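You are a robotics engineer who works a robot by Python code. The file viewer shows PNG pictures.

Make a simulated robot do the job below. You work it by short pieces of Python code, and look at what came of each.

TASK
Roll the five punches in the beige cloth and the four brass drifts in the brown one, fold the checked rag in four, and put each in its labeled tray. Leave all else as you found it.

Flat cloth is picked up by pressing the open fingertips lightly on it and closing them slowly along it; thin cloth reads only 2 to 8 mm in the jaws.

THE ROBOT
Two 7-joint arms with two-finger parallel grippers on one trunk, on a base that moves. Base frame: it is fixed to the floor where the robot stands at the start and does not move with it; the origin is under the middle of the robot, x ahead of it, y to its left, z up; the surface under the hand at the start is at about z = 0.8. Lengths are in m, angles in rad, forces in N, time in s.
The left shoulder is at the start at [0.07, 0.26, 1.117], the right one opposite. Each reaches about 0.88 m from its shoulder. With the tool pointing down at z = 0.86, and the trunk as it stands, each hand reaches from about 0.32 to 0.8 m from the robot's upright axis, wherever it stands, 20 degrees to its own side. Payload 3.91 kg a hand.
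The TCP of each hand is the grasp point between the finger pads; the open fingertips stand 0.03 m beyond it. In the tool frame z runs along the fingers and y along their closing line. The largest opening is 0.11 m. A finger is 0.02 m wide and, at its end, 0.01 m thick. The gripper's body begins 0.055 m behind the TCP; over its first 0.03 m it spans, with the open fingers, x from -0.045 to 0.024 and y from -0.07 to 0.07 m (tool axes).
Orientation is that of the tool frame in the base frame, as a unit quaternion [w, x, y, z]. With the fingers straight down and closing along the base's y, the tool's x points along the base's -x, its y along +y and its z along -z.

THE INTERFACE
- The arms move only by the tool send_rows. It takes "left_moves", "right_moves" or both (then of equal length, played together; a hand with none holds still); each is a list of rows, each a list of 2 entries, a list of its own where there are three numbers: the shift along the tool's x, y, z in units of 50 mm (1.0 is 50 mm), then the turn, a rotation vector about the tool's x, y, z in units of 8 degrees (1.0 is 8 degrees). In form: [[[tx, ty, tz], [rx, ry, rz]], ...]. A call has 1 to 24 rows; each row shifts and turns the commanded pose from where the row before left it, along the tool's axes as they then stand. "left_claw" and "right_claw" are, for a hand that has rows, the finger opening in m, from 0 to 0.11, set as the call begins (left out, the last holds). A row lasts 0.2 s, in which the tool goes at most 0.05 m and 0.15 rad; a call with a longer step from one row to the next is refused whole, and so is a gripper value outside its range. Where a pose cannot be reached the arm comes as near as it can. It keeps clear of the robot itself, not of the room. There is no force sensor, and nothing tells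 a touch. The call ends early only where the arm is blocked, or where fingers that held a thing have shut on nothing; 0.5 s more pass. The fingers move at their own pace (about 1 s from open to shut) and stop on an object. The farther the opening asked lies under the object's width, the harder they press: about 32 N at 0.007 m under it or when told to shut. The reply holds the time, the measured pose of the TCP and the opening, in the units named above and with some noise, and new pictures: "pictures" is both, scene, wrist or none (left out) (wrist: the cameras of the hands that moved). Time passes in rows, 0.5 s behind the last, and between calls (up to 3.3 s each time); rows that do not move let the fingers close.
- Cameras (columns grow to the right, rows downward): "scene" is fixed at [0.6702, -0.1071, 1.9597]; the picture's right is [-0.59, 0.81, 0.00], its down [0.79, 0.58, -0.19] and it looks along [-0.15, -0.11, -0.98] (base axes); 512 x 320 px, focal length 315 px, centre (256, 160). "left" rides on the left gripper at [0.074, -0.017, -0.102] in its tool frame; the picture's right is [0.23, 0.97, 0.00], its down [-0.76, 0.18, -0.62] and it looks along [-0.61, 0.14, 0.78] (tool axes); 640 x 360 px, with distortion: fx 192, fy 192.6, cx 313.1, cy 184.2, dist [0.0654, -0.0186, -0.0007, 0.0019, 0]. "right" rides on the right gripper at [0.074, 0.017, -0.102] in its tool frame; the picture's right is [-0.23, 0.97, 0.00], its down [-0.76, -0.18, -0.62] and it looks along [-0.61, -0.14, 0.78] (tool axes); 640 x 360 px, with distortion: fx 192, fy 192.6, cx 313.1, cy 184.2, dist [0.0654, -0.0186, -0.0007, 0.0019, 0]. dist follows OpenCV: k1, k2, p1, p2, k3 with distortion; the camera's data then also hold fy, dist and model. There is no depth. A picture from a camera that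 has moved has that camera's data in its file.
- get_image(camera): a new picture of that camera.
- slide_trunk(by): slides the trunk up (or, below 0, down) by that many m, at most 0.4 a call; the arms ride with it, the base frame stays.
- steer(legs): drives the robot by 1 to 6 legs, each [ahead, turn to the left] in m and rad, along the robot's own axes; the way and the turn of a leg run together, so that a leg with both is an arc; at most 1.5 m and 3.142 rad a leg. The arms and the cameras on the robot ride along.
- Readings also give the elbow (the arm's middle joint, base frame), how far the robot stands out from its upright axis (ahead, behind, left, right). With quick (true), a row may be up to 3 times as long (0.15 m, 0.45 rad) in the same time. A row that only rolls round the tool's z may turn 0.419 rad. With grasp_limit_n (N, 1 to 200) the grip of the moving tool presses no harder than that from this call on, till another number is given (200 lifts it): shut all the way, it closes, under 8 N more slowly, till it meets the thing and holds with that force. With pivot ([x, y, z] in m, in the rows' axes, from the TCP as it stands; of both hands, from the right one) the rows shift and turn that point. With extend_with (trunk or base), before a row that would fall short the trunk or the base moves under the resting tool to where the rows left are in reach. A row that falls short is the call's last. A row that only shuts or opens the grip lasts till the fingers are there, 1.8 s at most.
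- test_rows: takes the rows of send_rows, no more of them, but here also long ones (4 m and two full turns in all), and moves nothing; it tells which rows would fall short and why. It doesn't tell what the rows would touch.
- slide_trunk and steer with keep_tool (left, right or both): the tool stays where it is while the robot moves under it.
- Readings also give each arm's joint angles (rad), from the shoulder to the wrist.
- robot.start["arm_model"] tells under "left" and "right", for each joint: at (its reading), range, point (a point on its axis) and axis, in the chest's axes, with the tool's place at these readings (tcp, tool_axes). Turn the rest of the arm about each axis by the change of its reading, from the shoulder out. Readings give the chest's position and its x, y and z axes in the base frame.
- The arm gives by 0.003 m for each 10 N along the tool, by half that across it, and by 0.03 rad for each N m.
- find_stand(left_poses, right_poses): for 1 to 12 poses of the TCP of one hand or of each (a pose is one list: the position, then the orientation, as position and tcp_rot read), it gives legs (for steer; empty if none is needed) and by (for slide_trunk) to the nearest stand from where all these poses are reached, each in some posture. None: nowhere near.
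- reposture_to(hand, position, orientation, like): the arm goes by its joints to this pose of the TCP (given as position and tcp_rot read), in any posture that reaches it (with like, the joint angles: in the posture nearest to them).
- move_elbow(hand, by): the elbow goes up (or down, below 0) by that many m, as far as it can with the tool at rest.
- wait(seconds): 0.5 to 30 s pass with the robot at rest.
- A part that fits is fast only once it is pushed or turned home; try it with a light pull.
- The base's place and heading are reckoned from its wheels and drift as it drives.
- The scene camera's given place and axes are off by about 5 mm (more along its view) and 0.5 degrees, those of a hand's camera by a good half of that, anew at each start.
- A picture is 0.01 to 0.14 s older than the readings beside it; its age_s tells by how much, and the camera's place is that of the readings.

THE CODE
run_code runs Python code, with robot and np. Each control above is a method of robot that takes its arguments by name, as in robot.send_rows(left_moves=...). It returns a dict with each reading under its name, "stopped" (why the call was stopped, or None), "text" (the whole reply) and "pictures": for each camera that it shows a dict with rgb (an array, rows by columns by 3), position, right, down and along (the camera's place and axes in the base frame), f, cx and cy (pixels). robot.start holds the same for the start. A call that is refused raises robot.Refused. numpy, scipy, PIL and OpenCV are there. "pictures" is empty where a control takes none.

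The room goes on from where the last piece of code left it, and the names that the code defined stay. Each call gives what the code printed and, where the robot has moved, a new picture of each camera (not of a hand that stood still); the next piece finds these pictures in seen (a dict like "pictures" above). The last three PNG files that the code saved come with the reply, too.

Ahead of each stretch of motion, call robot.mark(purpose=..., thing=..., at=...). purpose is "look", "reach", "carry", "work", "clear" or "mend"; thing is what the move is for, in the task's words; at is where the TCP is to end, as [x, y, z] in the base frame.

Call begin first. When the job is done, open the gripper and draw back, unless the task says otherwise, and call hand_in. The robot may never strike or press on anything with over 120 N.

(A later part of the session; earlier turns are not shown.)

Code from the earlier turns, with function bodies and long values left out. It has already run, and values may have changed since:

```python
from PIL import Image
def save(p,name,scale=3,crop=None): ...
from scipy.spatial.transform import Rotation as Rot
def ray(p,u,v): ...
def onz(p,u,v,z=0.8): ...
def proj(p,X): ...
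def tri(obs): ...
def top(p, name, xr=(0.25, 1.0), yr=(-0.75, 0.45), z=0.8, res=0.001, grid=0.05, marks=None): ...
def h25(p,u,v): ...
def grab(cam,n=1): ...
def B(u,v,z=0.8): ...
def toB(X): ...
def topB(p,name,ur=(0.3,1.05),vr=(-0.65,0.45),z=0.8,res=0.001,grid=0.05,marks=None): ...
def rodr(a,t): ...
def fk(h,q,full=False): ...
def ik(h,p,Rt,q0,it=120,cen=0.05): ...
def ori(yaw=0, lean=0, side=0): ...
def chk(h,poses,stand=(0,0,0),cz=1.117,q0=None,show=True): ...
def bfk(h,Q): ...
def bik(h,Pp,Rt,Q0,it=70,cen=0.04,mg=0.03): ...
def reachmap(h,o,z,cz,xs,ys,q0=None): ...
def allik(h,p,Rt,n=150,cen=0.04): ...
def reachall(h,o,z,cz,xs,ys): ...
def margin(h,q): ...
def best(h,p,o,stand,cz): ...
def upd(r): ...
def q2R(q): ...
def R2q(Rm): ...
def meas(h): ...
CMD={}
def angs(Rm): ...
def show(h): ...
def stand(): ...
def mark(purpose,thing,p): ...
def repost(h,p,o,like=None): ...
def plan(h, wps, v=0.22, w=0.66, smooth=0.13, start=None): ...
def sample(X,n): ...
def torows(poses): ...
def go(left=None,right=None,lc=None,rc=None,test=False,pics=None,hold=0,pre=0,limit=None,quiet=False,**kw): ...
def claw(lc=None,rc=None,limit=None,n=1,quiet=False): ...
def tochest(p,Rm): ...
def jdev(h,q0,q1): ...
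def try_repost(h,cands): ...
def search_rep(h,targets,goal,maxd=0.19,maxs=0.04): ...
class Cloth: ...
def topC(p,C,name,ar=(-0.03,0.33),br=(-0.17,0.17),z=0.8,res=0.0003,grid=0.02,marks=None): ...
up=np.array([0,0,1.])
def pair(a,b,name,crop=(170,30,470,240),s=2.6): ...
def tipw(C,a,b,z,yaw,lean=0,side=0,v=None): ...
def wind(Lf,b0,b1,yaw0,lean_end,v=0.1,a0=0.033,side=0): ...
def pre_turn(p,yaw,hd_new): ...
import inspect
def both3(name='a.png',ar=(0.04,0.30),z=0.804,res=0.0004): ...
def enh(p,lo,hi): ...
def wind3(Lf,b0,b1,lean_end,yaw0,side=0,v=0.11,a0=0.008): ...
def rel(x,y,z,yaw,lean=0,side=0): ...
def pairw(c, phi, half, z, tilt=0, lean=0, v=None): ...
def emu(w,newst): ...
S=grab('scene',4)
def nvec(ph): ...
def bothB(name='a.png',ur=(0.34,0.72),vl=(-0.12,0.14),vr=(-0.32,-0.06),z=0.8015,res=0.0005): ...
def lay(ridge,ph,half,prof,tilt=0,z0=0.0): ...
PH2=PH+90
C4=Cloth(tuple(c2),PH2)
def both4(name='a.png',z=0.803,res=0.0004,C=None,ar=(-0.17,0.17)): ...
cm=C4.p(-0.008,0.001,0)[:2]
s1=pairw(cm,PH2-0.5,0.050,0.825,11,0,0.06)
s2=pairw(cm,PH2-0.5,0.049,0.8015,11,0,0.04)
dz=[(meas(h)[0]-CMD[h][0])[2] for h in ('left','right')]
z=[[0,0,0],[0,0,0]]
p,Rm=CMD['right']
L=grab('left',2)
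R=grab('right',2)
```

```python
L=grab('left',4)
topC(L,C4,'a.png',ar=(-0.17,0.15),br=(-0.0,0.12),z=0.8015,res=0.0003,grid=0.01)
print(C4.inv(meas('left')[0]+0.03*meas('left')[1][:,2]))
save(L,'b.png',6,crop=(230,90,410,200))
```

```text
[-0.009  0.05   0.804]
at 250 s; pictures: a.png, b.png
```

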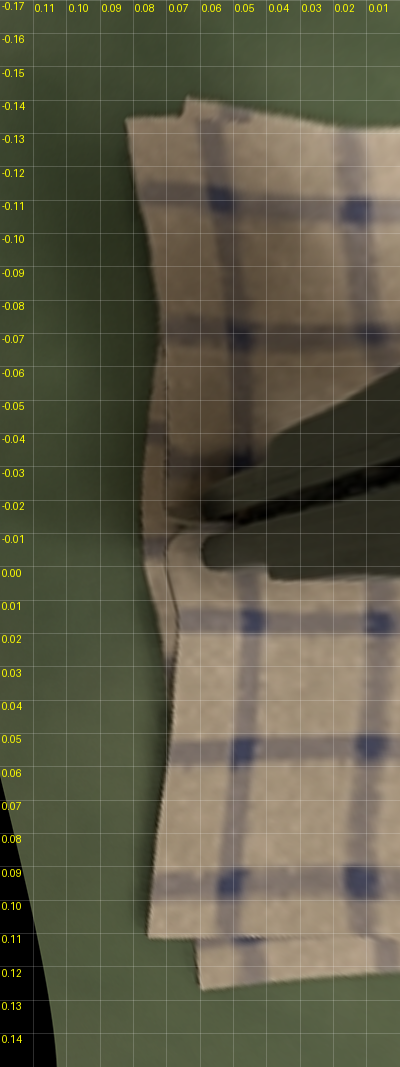

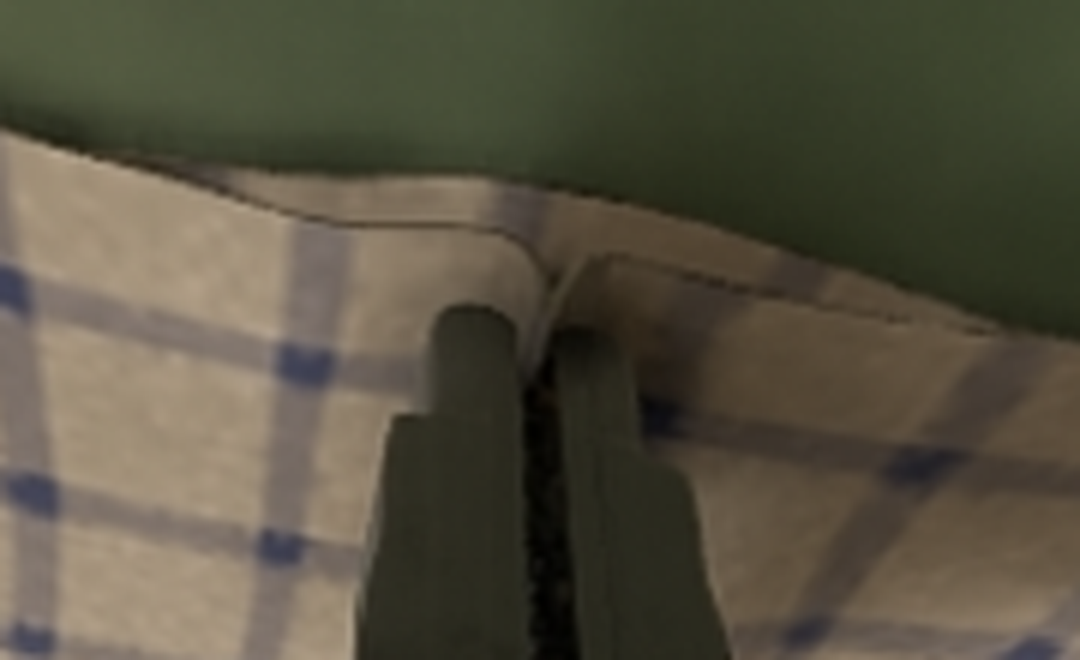

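```python
def tl(a,b,z,tilt,dyaw=0,v=None):
    o=Rot.from_euler('z',PH2+dyaw,degrees=True).as_matrix()@ori(-90,0,-tilt); p=C4.p(a,b,z)-0.03*o[:,2]
    return (p,o) if v is None else (p,o,v)
w=[tl(-0.009,0.051,0.8085,12,0,0.02),tl(-0.009,0.064,0.813,28,2,0.03)]
go(left=w+[tl(-0.009,0.065,0.8025,28,2,0.03)],test=True)
```

```text
test 9 rows: every row is in reach
at 250 s; pictures: scene
```

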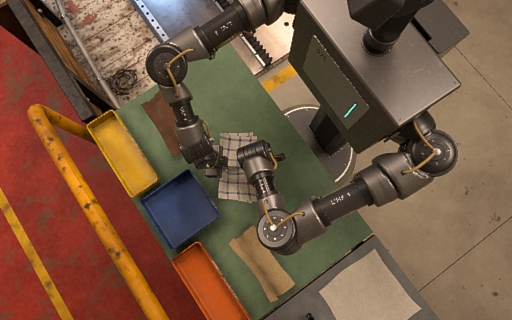

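```python
mark('mend','checked rag',w[-1][0])
go(left=[tl(-0.009,0.050,0.8075,11,-0.5,0.03)],quiet=True)
go(left=[tl(-0.009,0.064,0.812,28,2,0.03)],lc=0.04,limit=200,pre=1)
L=grab('left',4)
topC(L,C4,'a.png',ar=(-0.10,0.08),br=(0.02,0.10),z=0.802,res=0.0002,grid=0.01)
print(C4.inv(meas('left')[0]+0.03*meas('left')[1][:,2]))
save(L,'b.png',6,crop=(230,90,410,200))
```

```text
left: p=[ 0.555 -0.053  0.839] yaw/lean/side=[-39.6 -22.7 -17.5] w=0.0395 q=[1.288, 0.024, -2.058, 2.084, -1.208, -0.976, 3.011] elbow=[0.63 0.17 1.15] dev=[0.8 1.4 0. ]mm 0.4deg t 253.8 cz 1.2686
[-0.011  0.064  0.812]
at 254 s; pictures: scene, left, a.png, b.png
```

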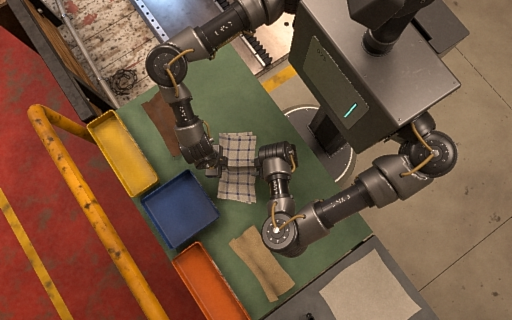

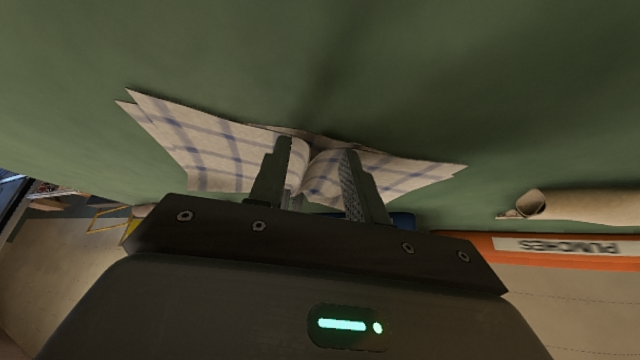

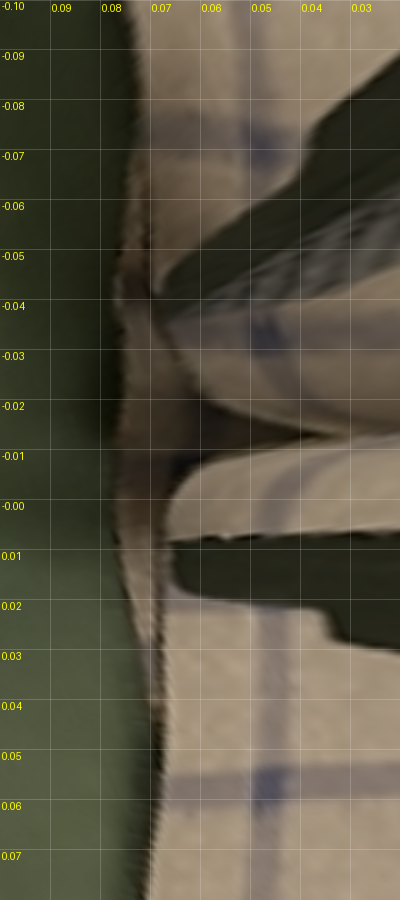

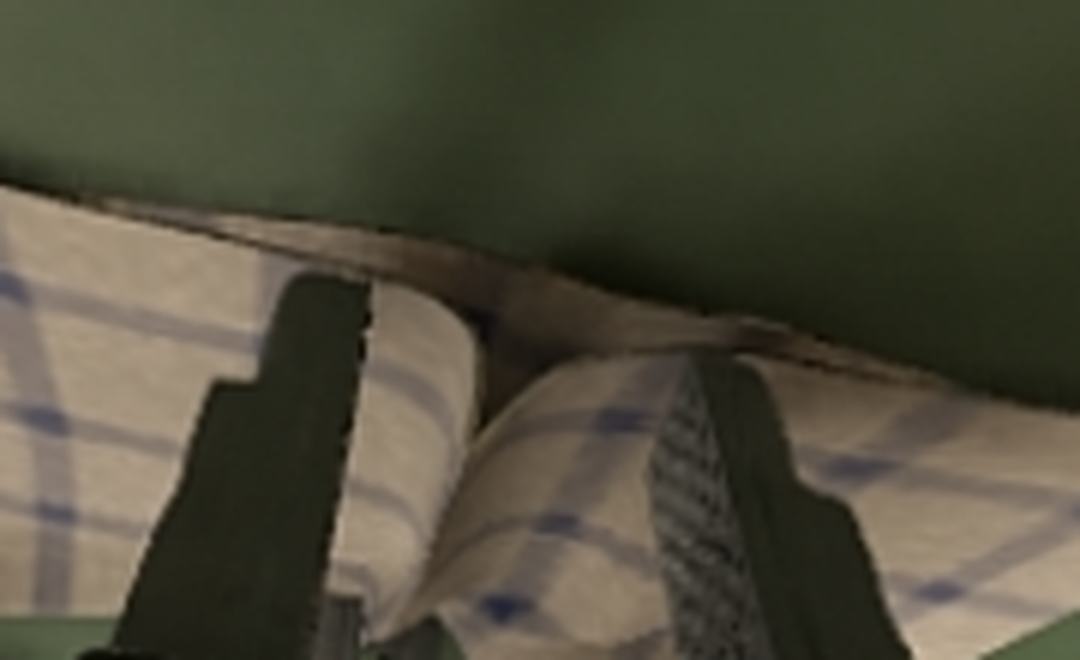

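```python
go(left=[tl(-0.0085,0.0648,0.8024,28,1,0.03)])
dz=(meas('left')[0]-CMD['left'][0])[2]; print(dz,C4.inv(meas('left')[0]+0.03*meas('left')[1][:,2]))
L=grab('left',2); save(L,'a.png',6,crop=(230,90,410,200))
if 0.002<dz<0.0045:
    claw(lc=0,limit=7)
L=grab('left',2);R=grab('right',2); pair(L,R,'b.png',crop=(100,50,540,230),s=1.9); show('right')
```

```text
left: p=[ 0.555 -0.053  0.833] yaw/lean/side=[-40.6 -22.3 -17.9] w=0.0395 q=[1.271, 0.045, -2.058, 2.07, -1.155, -0.984, 2.927] elbow=[0.63 0.18 1.14] dev=[1.1 0.9 3.6]mm 0.3deg t 254.9 cz 1.2688
0.0036115722142322504 [-0.01   0.064  0.806]
left: p=[ 0.554 -0.054  0.832] yaw/lean/side=[-40.6 -22.3 -18.1] w=0.0042 q=[1.267, 0.051, -2.056, 2.072, -1.148, -0.991, 2.915] elbow=[0.63 0.18 1.14] dev=[0.9 0.4 3.5]mm 0.5deg t 257.8 cz 1.2685
right: p=[ 0.657 -0.137  0.833] yaw/lean/side=[141.1   8.6   6.8] w=0.0053 q=[1.525, 0.105, -2.194, 1.531, -0.855, 0.15, 0.482] elbow=[ 0.62 -0.34  1.23] dev=[-0.6 -0.2  2.6]mm 0.1deg t 257.8 cz 1.2685
at 258 s; pictures: scene, left, a.png, b.png
```

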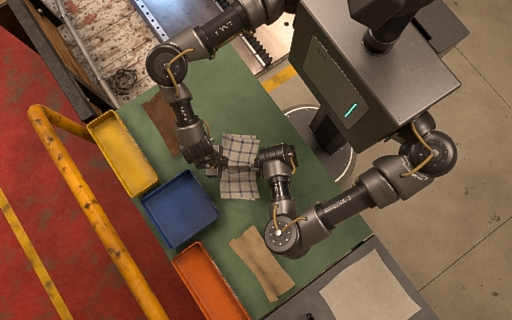

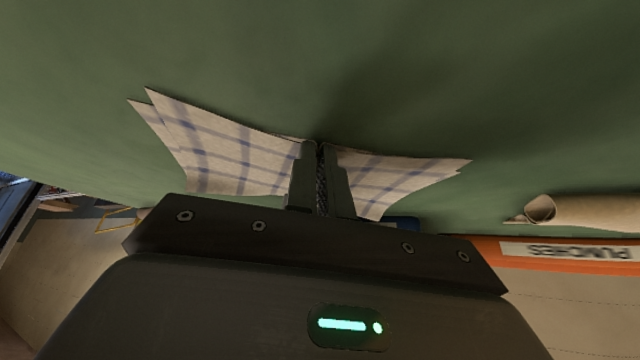

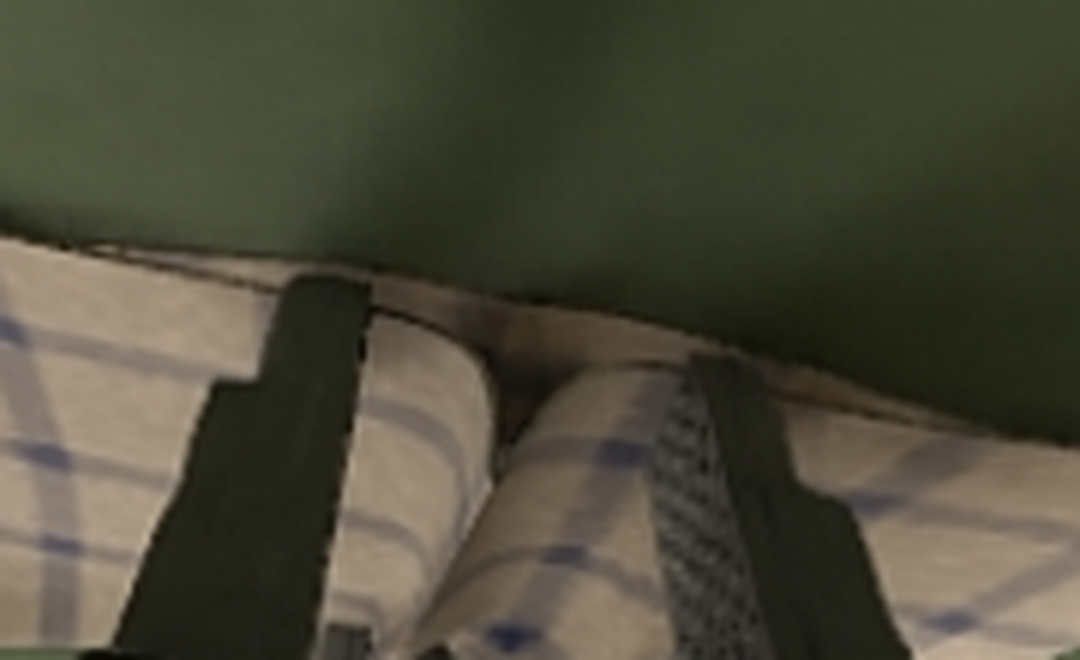

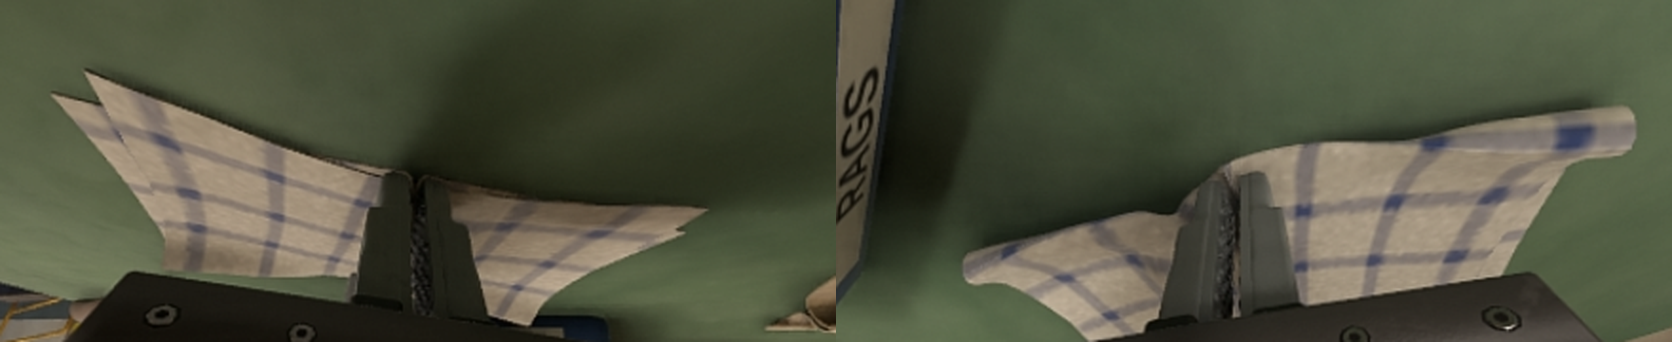

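```python
L=grab('left',3);R=grab('right',3)
a=topC(L,C4,None,ar=(-0.17,0.17),br=(-0.10,0.12),z=0.803,res=0.0004); b=topC(R,C4,None,ar=(-0.17,0.17),br=(-0.12,0.10),z=0.803,res=0.0004)
I=Image.new('RGB',(a.width+b.width,a.height));I.paste(a,(0,0));I.paste(b,(a.width,0));I.save('a.png')
def ragw(c,phi,z,lean=0,v=None,tl_=28,tr_=11,hl=0.0605,hr=0.052):
    Rp=Rot.from_euler('z',phi,degrees=True).as_matrix()@Rot.from_euler('y',lean,degrees=True).as_matrix(); out=[]
    for s,yaw,t,hh,dz in ((1,-90,tl_,hl,0.002),(-1,90,tr_,hr,0)):
        o=Rp@ori(yaw,0,-s*t); p=np.array([c[0],c[1],z])+Rp@np.array([0,s*hh,dz])-0.03*o[:,2]
        out.append((p,o) if v is None else (p,o,v))
    return out
cr=C4.p(-0.0085,0.004,0)[:2]; print(cr)
up_=[ragw(cr,PH2,0.825,0,0.06),ragw(cr+[0.005,0.002],PH2-6,0.88,0,0.13),ragw(cr+[0.03,0.008],35,0.945,-3,0.15),ragw((0.70,-0.095),12,0.99,-8,0.16),ragw((0.76,-0.095),0,0.995,-12,0.12)]
in_=[ragw((0.88,-0.095),0,0.985,-20),ragw((0.945,-0.095),0,0.945,-25),ragw((0.90,-0.095),0,0.90,-22),ragw((0.812,-0.095),0,0.813,-12)]
go(left=[s[0] for s in up_+in_],right=[s[1] for s in up_+in_],test=True)
```

```text
[ 0.613 -0.1  ]
test 24 rows: every row is in reach
at 258 s; pictures: scene, a.png
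```

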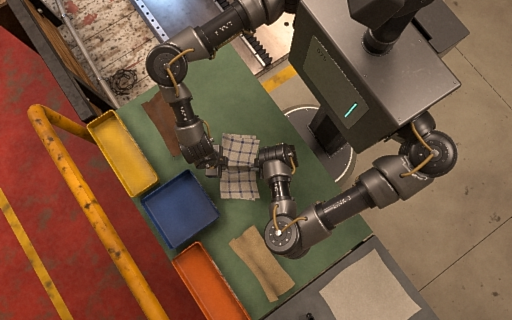

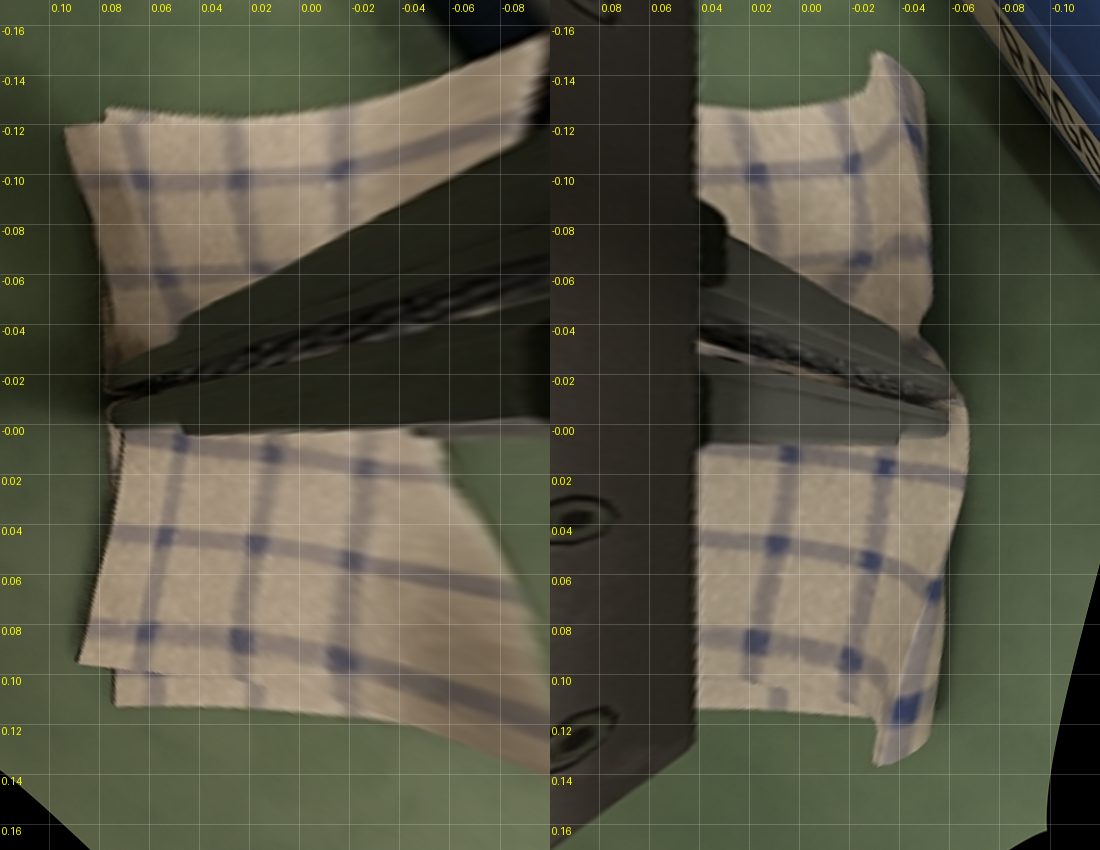

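```python
mark('carry','checked rag',up_[-1][1][0])
go(left=[s[0] for s in up_],right=[s[1] for s in up_],lc=0,rc=0,limit=18,pre=1)
L=grab('left',3);R=grab('right',3); pair(L,R,'b.png',crop=(140,20,500,230),s=2.3)
a=topB(L,None,ur=(0.70,1.02),vr=(-0.15,0.08),z=0.84,res=0.0005,grid=0.02); b=topB(R,None,ur=(0.70,1.02),vr=(-0.27,-0.04),z=0.84,res=0.0005,grid=0.02)
I=Image.new('RGB',(a.width+b.width,a.height));I.paste(a,(0,0));I.paste(b,(a.width,0));I.save('a.png')
```

```text
left: p=[ 0.755 -0.019  1.023] yaw/lean/side=[-95.4 -10.5 -28.6] w=0.0034 q=[1.621, 0.45, -1.709, 1.778, -0.929, -0.073, 1.321] elbow=[0.64 0.33 1.28] dev=[0.6 1.2 0.4]mm 0.3deg t 261.5 cz 1.2688
right: p=[ 0.754 -0.152  1.025] yaw/lean/side=[ 92.3 -11.9  11.3] w=0.0023 q=[1.817, 0.284, -1.939, 1.702, -1.011, 0.031, 1.354] elbow=[ 0.6  -0.41  1.35] dev=[0.2 0.5 1.5]mm 0.1deg t 261.5 cz 1.2688
at 262 s; pictures: scene, right, left, b.png, a.png
```

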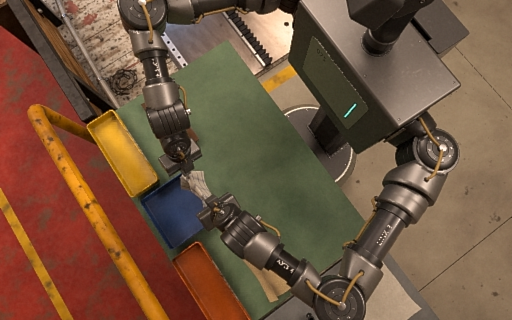

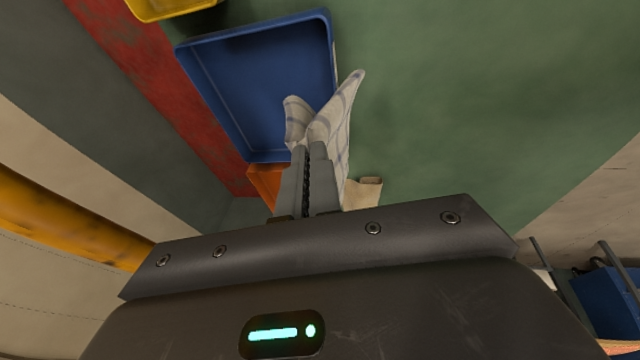

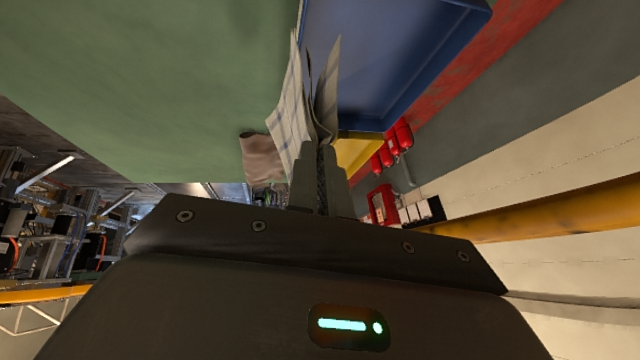

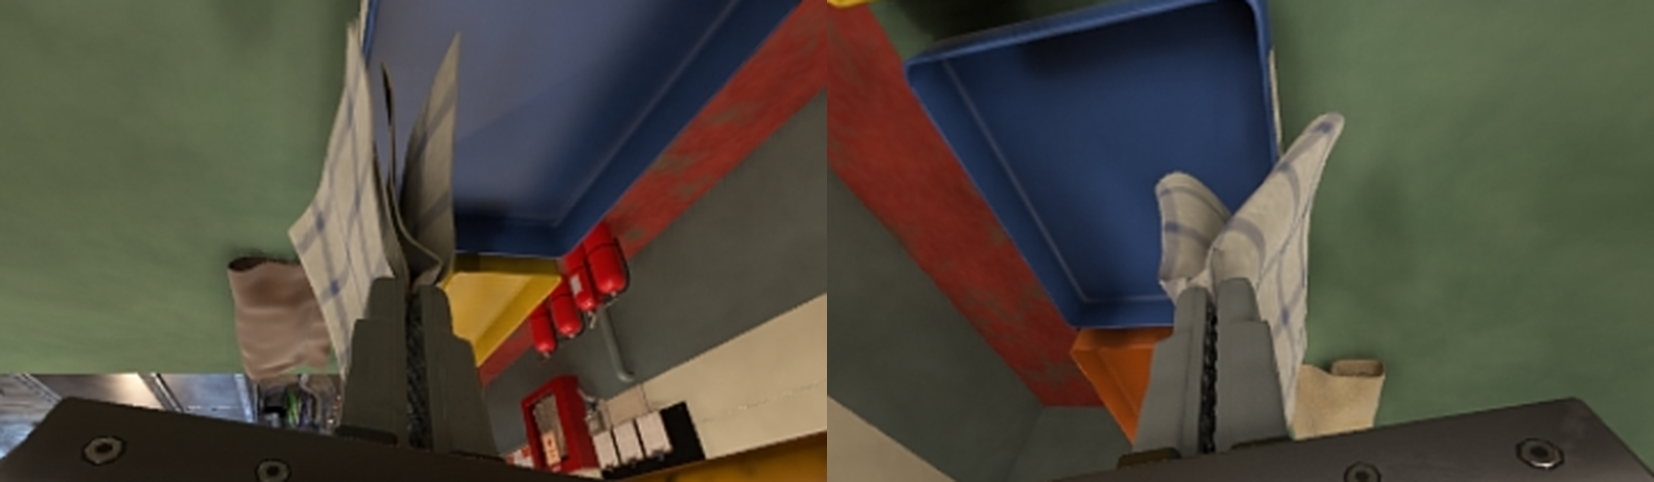

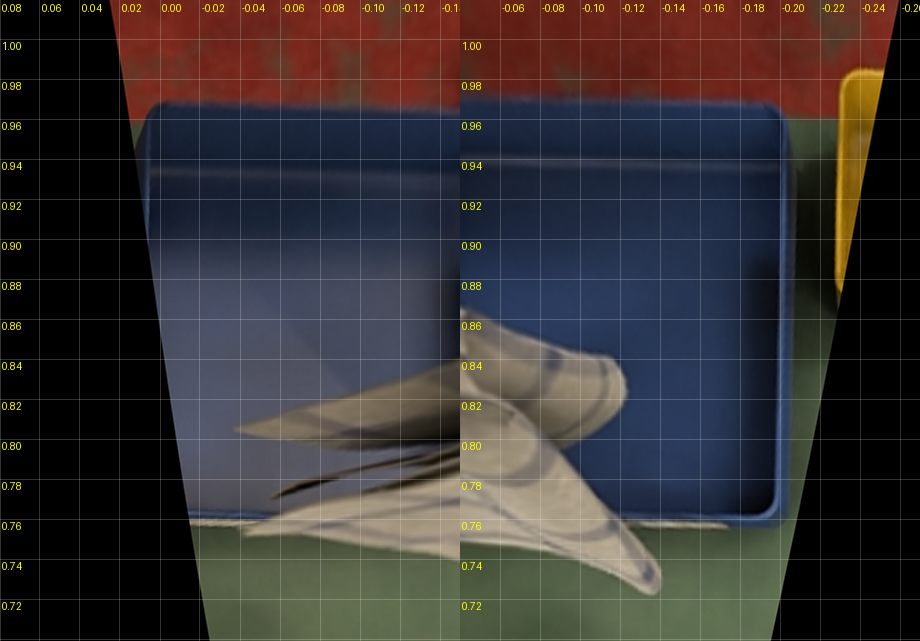

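```python
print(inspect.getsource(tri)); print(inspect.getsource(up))
S=grab('scene',6); save(S,'c.png',10,crop=(150,140,250,230))
save(L,'a.png',5,crop=(230,0,400,170)); save(R,'b.png',5,crop=(240,40,410,210))
```

```text
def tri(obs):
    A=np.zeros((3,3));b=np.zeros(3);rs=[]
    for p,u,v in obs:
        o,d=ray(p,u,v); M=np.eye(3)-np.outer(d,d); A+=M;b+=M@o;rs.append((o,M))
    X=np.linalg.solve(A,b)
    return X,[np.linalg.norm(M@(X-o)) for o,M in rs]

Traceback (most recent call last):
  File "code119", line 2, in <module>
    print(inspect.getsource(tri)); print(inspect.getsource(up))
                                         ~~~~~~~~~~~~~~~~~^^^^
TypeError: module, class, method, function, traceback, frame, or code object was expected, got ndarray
at 262 s; pictures: none, as the robot has not moved
```

```python
S=grab('scene',6); save(S,'c.png',10,crop=(150,140,250,230))
save(L,'a.png',5,crop=(230,0,400,170)); save(R,'b.png',5,crop=(240,40,410,210))
X,e=tri([(L,266,121),(R,363,70)]); print(X,toB(X),e)
```

```text
[ 0.642 -0.367  0.87 ] [ 0.724 -0.15   0.87 ] [np.float64(0.0004849336351465542), np.float64(0.00048493363514666584)]
at 262 s; pictures: c.png, a.png, b.png
```

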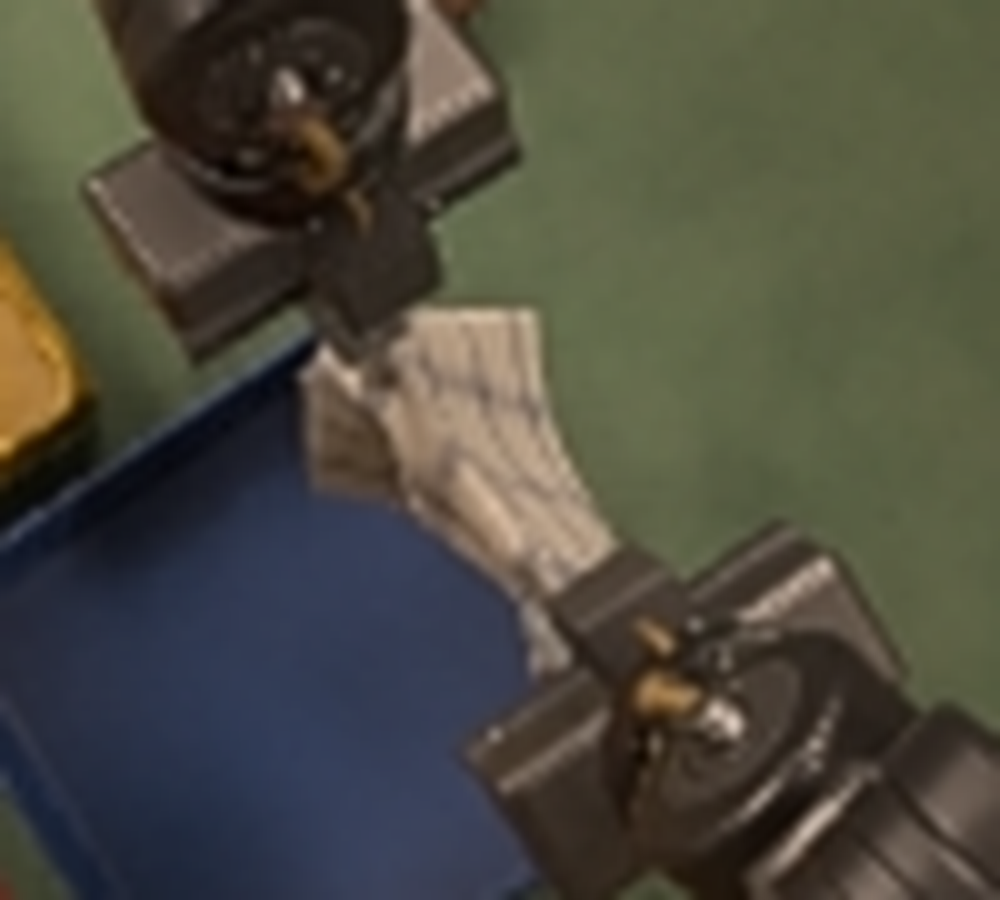

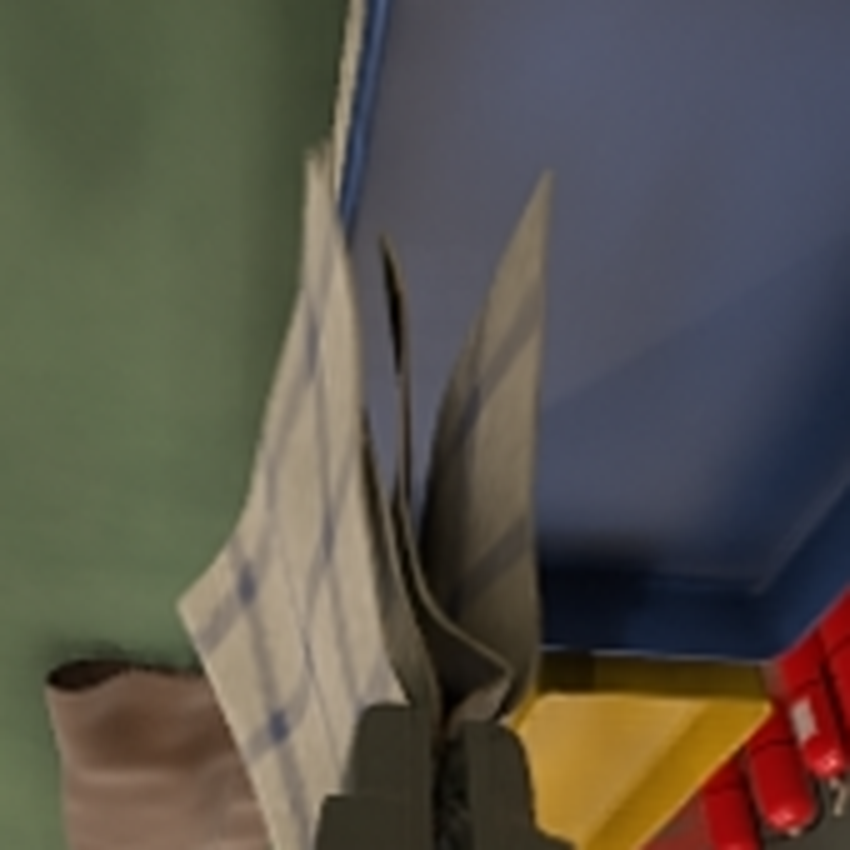

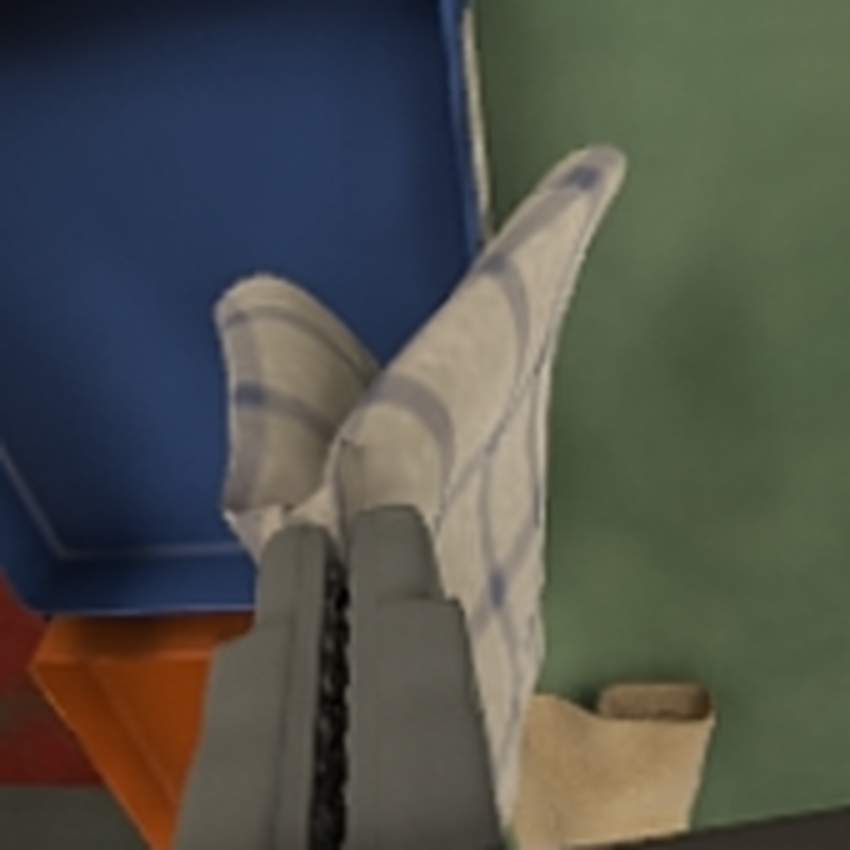

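```python
VC=-0.102
def inpath(le):
    return [ragw((0.722,VC),0,0.965,-8,0.1),ragw((0.73,VC),0,0.935,-6,0.1),ragw((0.79,VC),0,0.895,le*0.5-3,0.1),ragw((0.86,VC),0,0.868,le*0.8,0.1),ragw((0.90,VC),0,0.838,le,0.08),ragw((0.915,VC),0,0.814,le,0.06),ragw((0.932,VC),0,0.814,le,0.06)]
st,cz=stand()
for ns in (st,(0.255,-0.052,-3.3)):
    for le in (0,-8,-15,-22):
        q=inpath(le); print(np.round(ns,3),le)
        go(left=[emu(s[0],ns) for s in q],right=[emu(s[1],ns) for s in q],test=True)
```

```text
[ 0.191 -0.044 -3.279] 0
test 21 rows: left hand would fall short: row 18, 19, 20, 21 (row 18: joint 3 at its end (1 is at the shoulder); short by 0.011 m and 0.0 rad; the last pose is in reach with the trunk moved by -0.1 m; with extend_with the robot looks for a place from which the rows are in reach)
right hand would fall short: row 15, 16, 17, 18, 19, 20, 21 (row 15: joint 3 at its end (1 is at the shoulder); short by 0.008 m and 0.0 rad; no clear posture reaches the last pose from here; it does with the base 0.1 m ahead and 0.0 to the left; with extend_with the robot looks for a place from which the rows are in reach)
[ 0.191 -0.044 -3.279] -8
test 20 rows: left hand would fall short: row 20 (row 20: joint 3 at its end (1 is at the shoulder); short by 0.007 m and 0.0 rad; the last pose is in reach with the trunk moved by -0.05 m; with extend_with the robot looks for a place from which the rows are in reach)
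right hand would fall short: row 17, 18, 19, 20 (row 17: joint 3 at its end (1 is at the shoulder); short by 0.007 m and 0.0 rad; the last pose is in reach with the trunk moved by -0.05 m; with extend_with the robot looks for a place from which the rows are in reach)
[ 0.191 -0.044 -3.279] -15
test 20 rows: every row is in reach
[ 0.191 -0.044 -3.279] -22
test 20 rows: every row is in reach
[ 0.255 -0.052 -3.3  ] 0
test 23 rows: every row is in reach
[ 0.255 -0.052 -3.3  ] -8
test 23 rows: every row is in reach
[ 0.255 -0.052 -3.3  ] -15
test 23 rows: every row is in reach
[ 0.255 -0.052 -3.3  ] -22
test 23 rows: every row is in reach
at 262 s; pictures: scene
```

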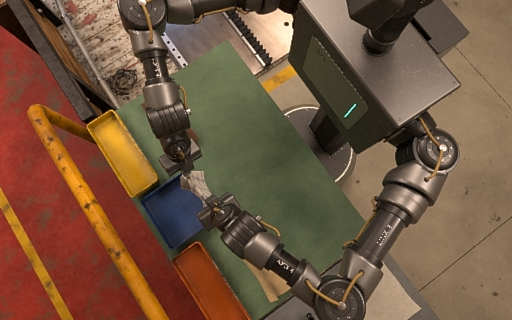

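```python
mark('carry','checked rag',meas('right')[0])
r=upd(robot.steer(legs=[[0.063,0.0]],keep_tool='both'))
for h in ('left','right'): CMD[h]=meas(h); show(h)
print(stand())
L=grab('left',3);R=grab('right',3); pair(L,R,'b.png',crop=(140,20,500,230),s=2.3)
a=topB(L,None,ur=(0.70,1.02),vr=(-0.15,0.08),z=0.84,res=0.0005,grid=0.02); b=topB(R,None,ur=(0.70,1.02),vr=(-0.27,-0.04),z=0.84,res=0.0005,grid=0.02)
I=Image.new('RGB',(a.width+b.width,a.height));I.paste(a,(0,0));I.paste(b,(a.width,0));I.save('a.png')
q=inpath(-2); go(left=[s[0] for s in q],right=[s[1] for s in q],test=True)
```

```text
left: p=[ 0.754 -0.017  1.023] yaw/lean/side=[-95.2 -10.6 -28.5] w=0.0034 q=[1.625, 0.49, -1.707, 2.028, -0.956, -0.199, 1.494] elbow=[0.69 0.34 1.28] dev=[0. 0. 0.]mm 0.0deg t 265.1 cz 1.2688
right: p=[ 0.753 -0.151  1.025] yaw/lean/side=[ 92.5 -11.8  11.3] w=0.0023 q=[1.834, 0.316, -1.918, 1.962, -1.038, -0.075, 1.55] elbow=[ 0.66 -0.42  1.36] dev=[0. 0. 0.]mm 0.0deg t 265.1 cz 1.2688
((np.float64(0.25398682349879687), np.float64(-0.047750848044731446), np.float64(-3.1917670967341767)), np.float64(1.2688))
test 21 rows: every row is in reach
at 266 s; pictures: scene, b.png, a.png
```

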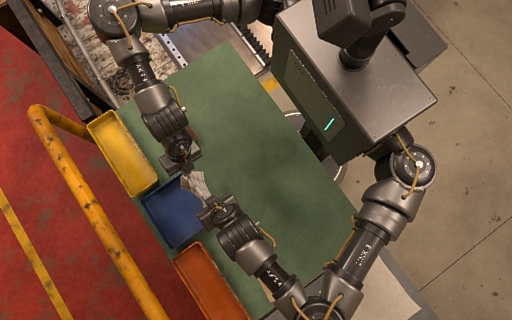

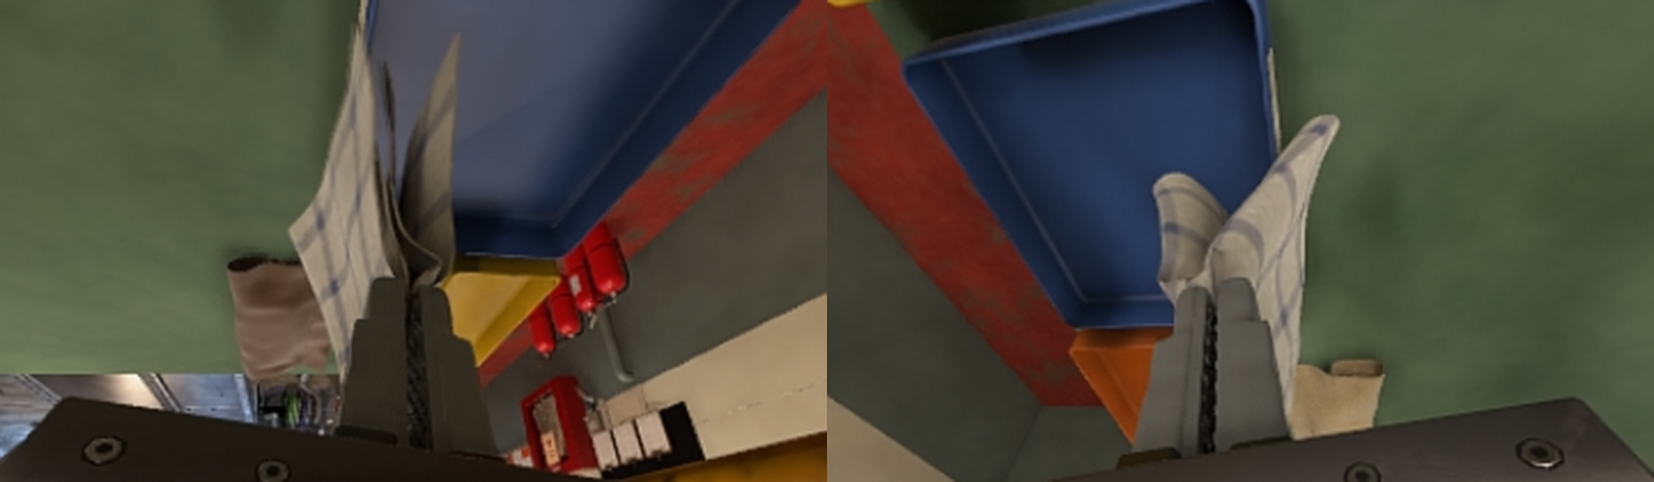

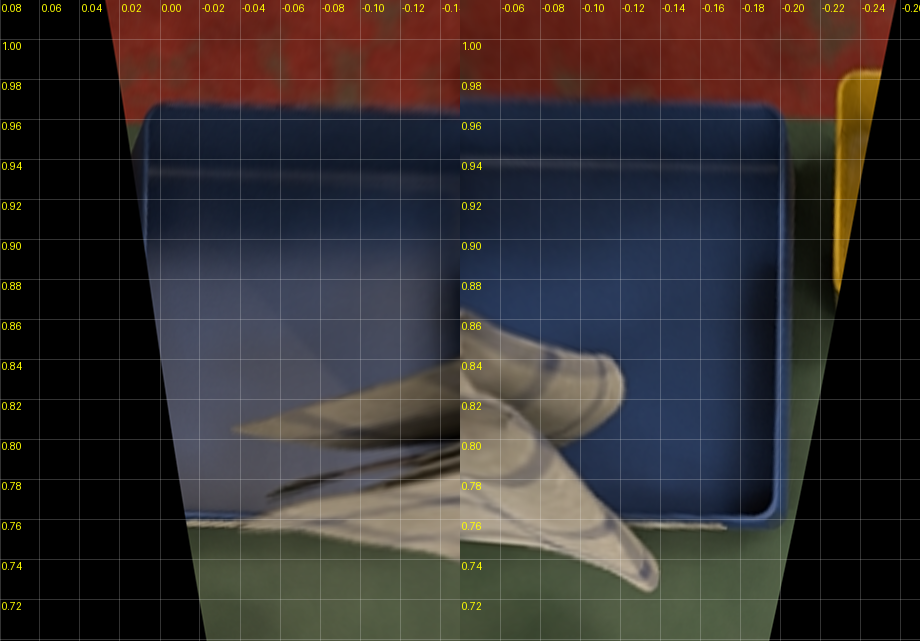

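```python
for nm,a_,b_ in (('rim far right',(387.8,130.4),(173.5,47)),('floor far right',(381.3,116.5),(190.5,47.4))):
    X,e=tri([(L,*a_),(R,*b_)]); print(nm,toB(X).round(4),np.round(e,4))
```

```text
rim far right [ 0.971 -0.199  0.832] [0.002 0.002]
floor far right [ 0.961 -0.191  0.807] [0.002 0.002]
at 266 s; pictures: none, as the robot has not moved
```

```python
q=inpath(-2)[:-1]
q[-1]=ragw((0.915,VC),0,0.817,-2,0.06)
mark('carry','checked rag',q[-1][1][0])
go(left=[s[0] for s in q],right=[s[1] for s in q])
L=grab('left',3);R=grab('right',3); pair(L,R,'b.png',crop=(60,20,580,240),s=1.6)
a=topB(L,None,ur=(0.72,1.0),vr=(-0.2,0.03),z=0.81,res=0.0004,grid=0.02); b=topB(R,None,ur=(0.72,1.0),vr=(-0.23,0.0),z=0.81,res=0.0004,grid=0.02)
I=Image.new('RGB',(a.width+b.width,a.height));I.paste(a,(0,0));I.paste(b,(a.width,0));I.save('a.png')
save(grab('scene',6),'c.png',8,crop=(125,155,235,260))
```

```text
left: p=[ 0.913 -0.027  0.847] yaw/lean/side=[-91.2  -1.7 -27.9] w=0.0034 q=[1.346, 0.115, -1.894, 0.791, -0.775, 0.387, 0.862] elbow=[0.71 0.2  1.18] dev=[-0.5  0.2  1.3]mm 0.3deg t 270.0 cz 1.2693
right: p=[ 0.913 -0.16   0.848] yaw/lean/side=[90.6 -2.  11.2] w=0.0023 q=[1.428, -0.086, -2.234, 0.606, -0.857, 0.529, 0.88] elbow=[ 0.68 -0.28  1.2 ] dev=[-0.5  0.1  1.9]mm 0.3deg t 270.0 cz 1.2693
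at 270 s; pictures: scene, right, left, b.png, a.png, c.png
```

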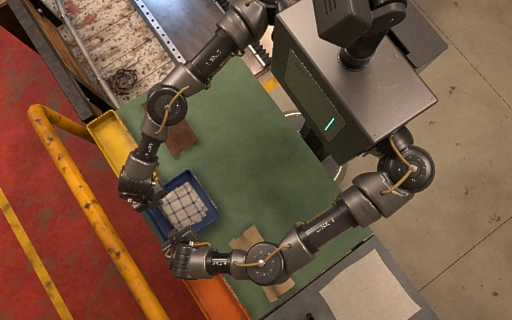

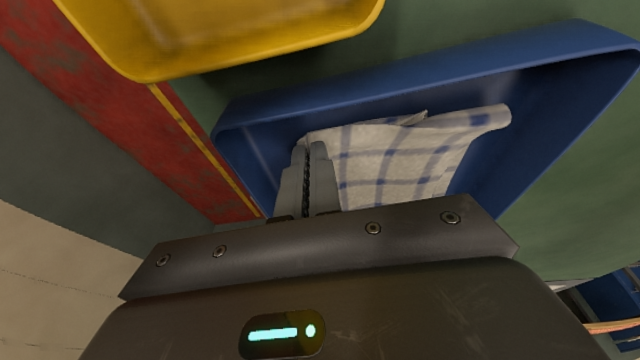

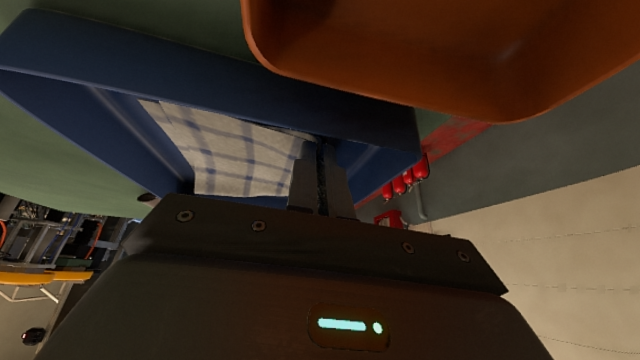

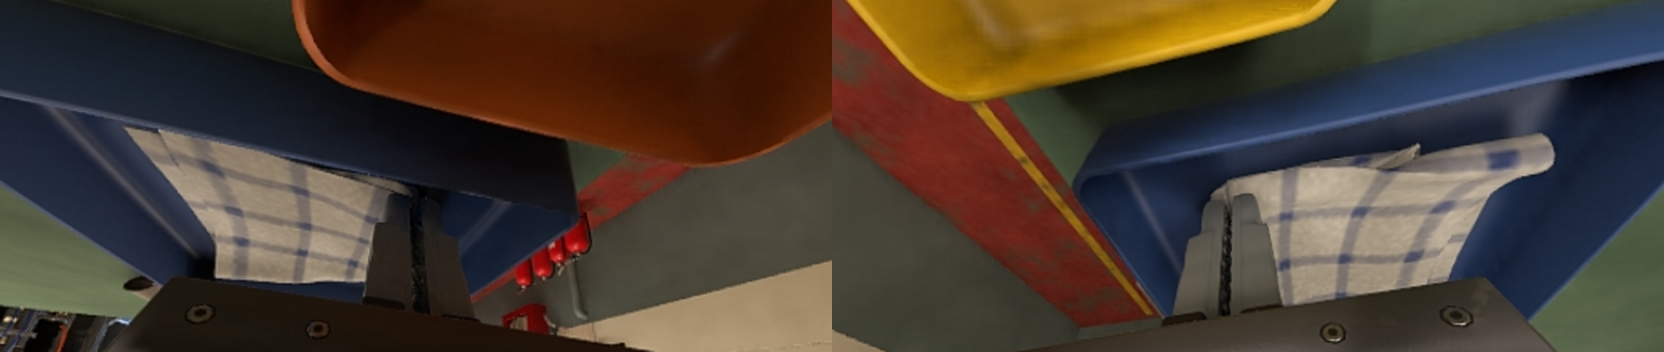

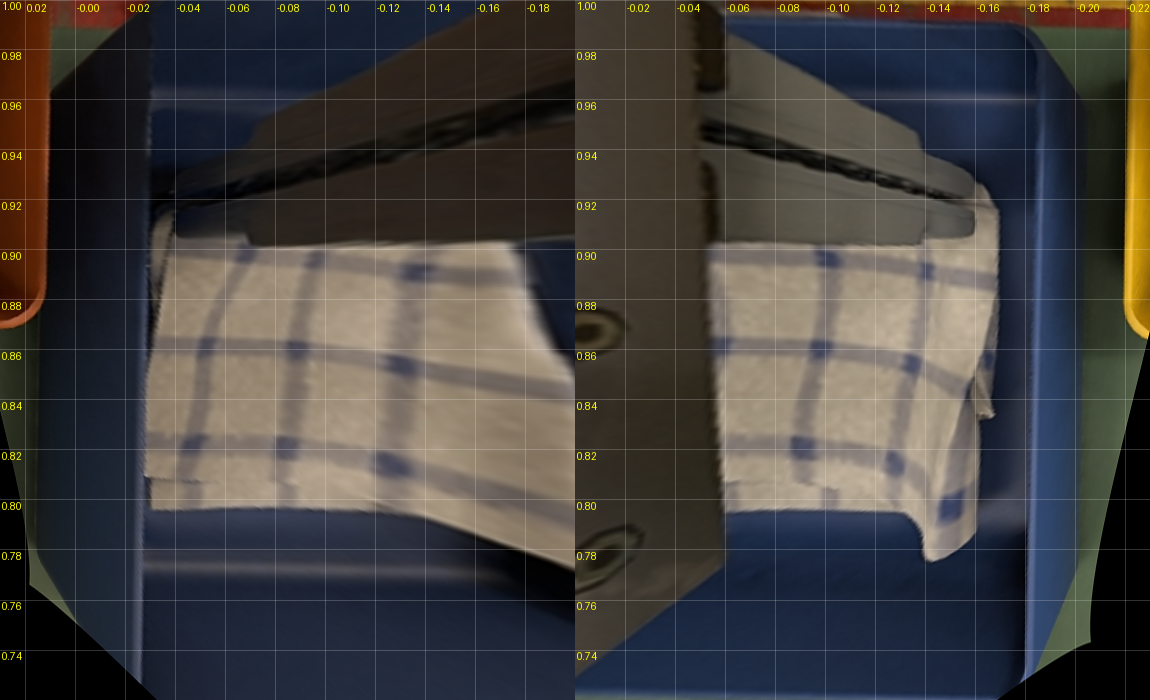

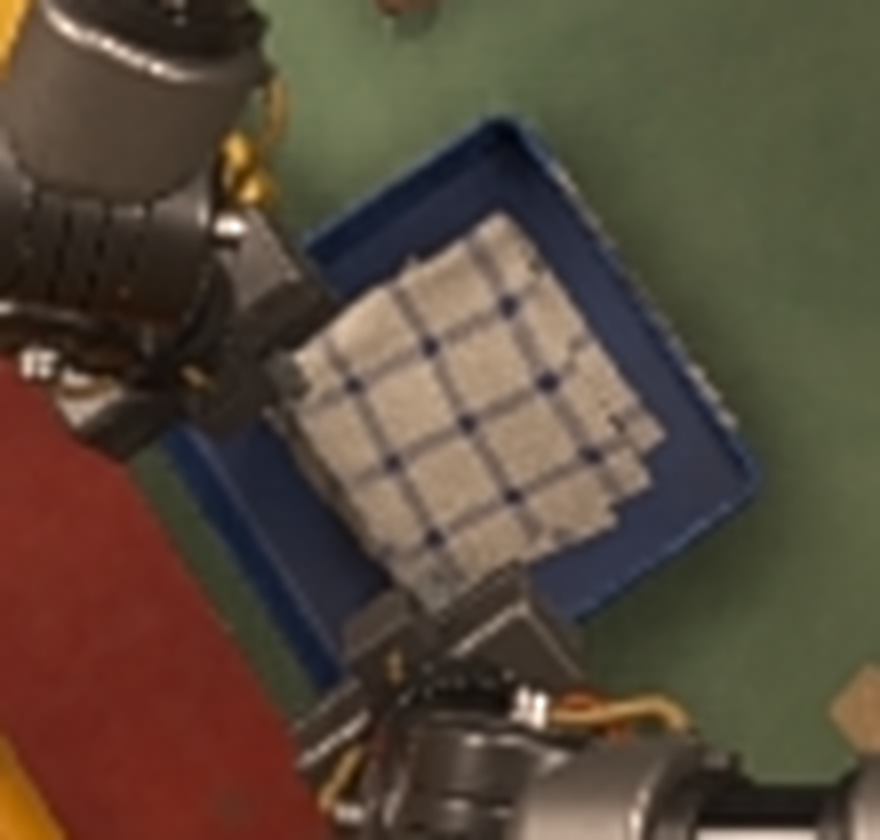

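```python
R=grab('right',6); L=grab('left',6)
save(R,'a.png',6,crop=(270,85,530,215)); save(enh(L,0,140),'b.png',6,crop=(120,80,370,210))
S=grab('scene',10); topB(S,'c.png',ur=(0.74,1.0),vr=(-0.22,0.04),z=0.812,res=0.0003,grid=0.02)
```

```text
at 270 s; pictures: a.png, b.png, c.png
```

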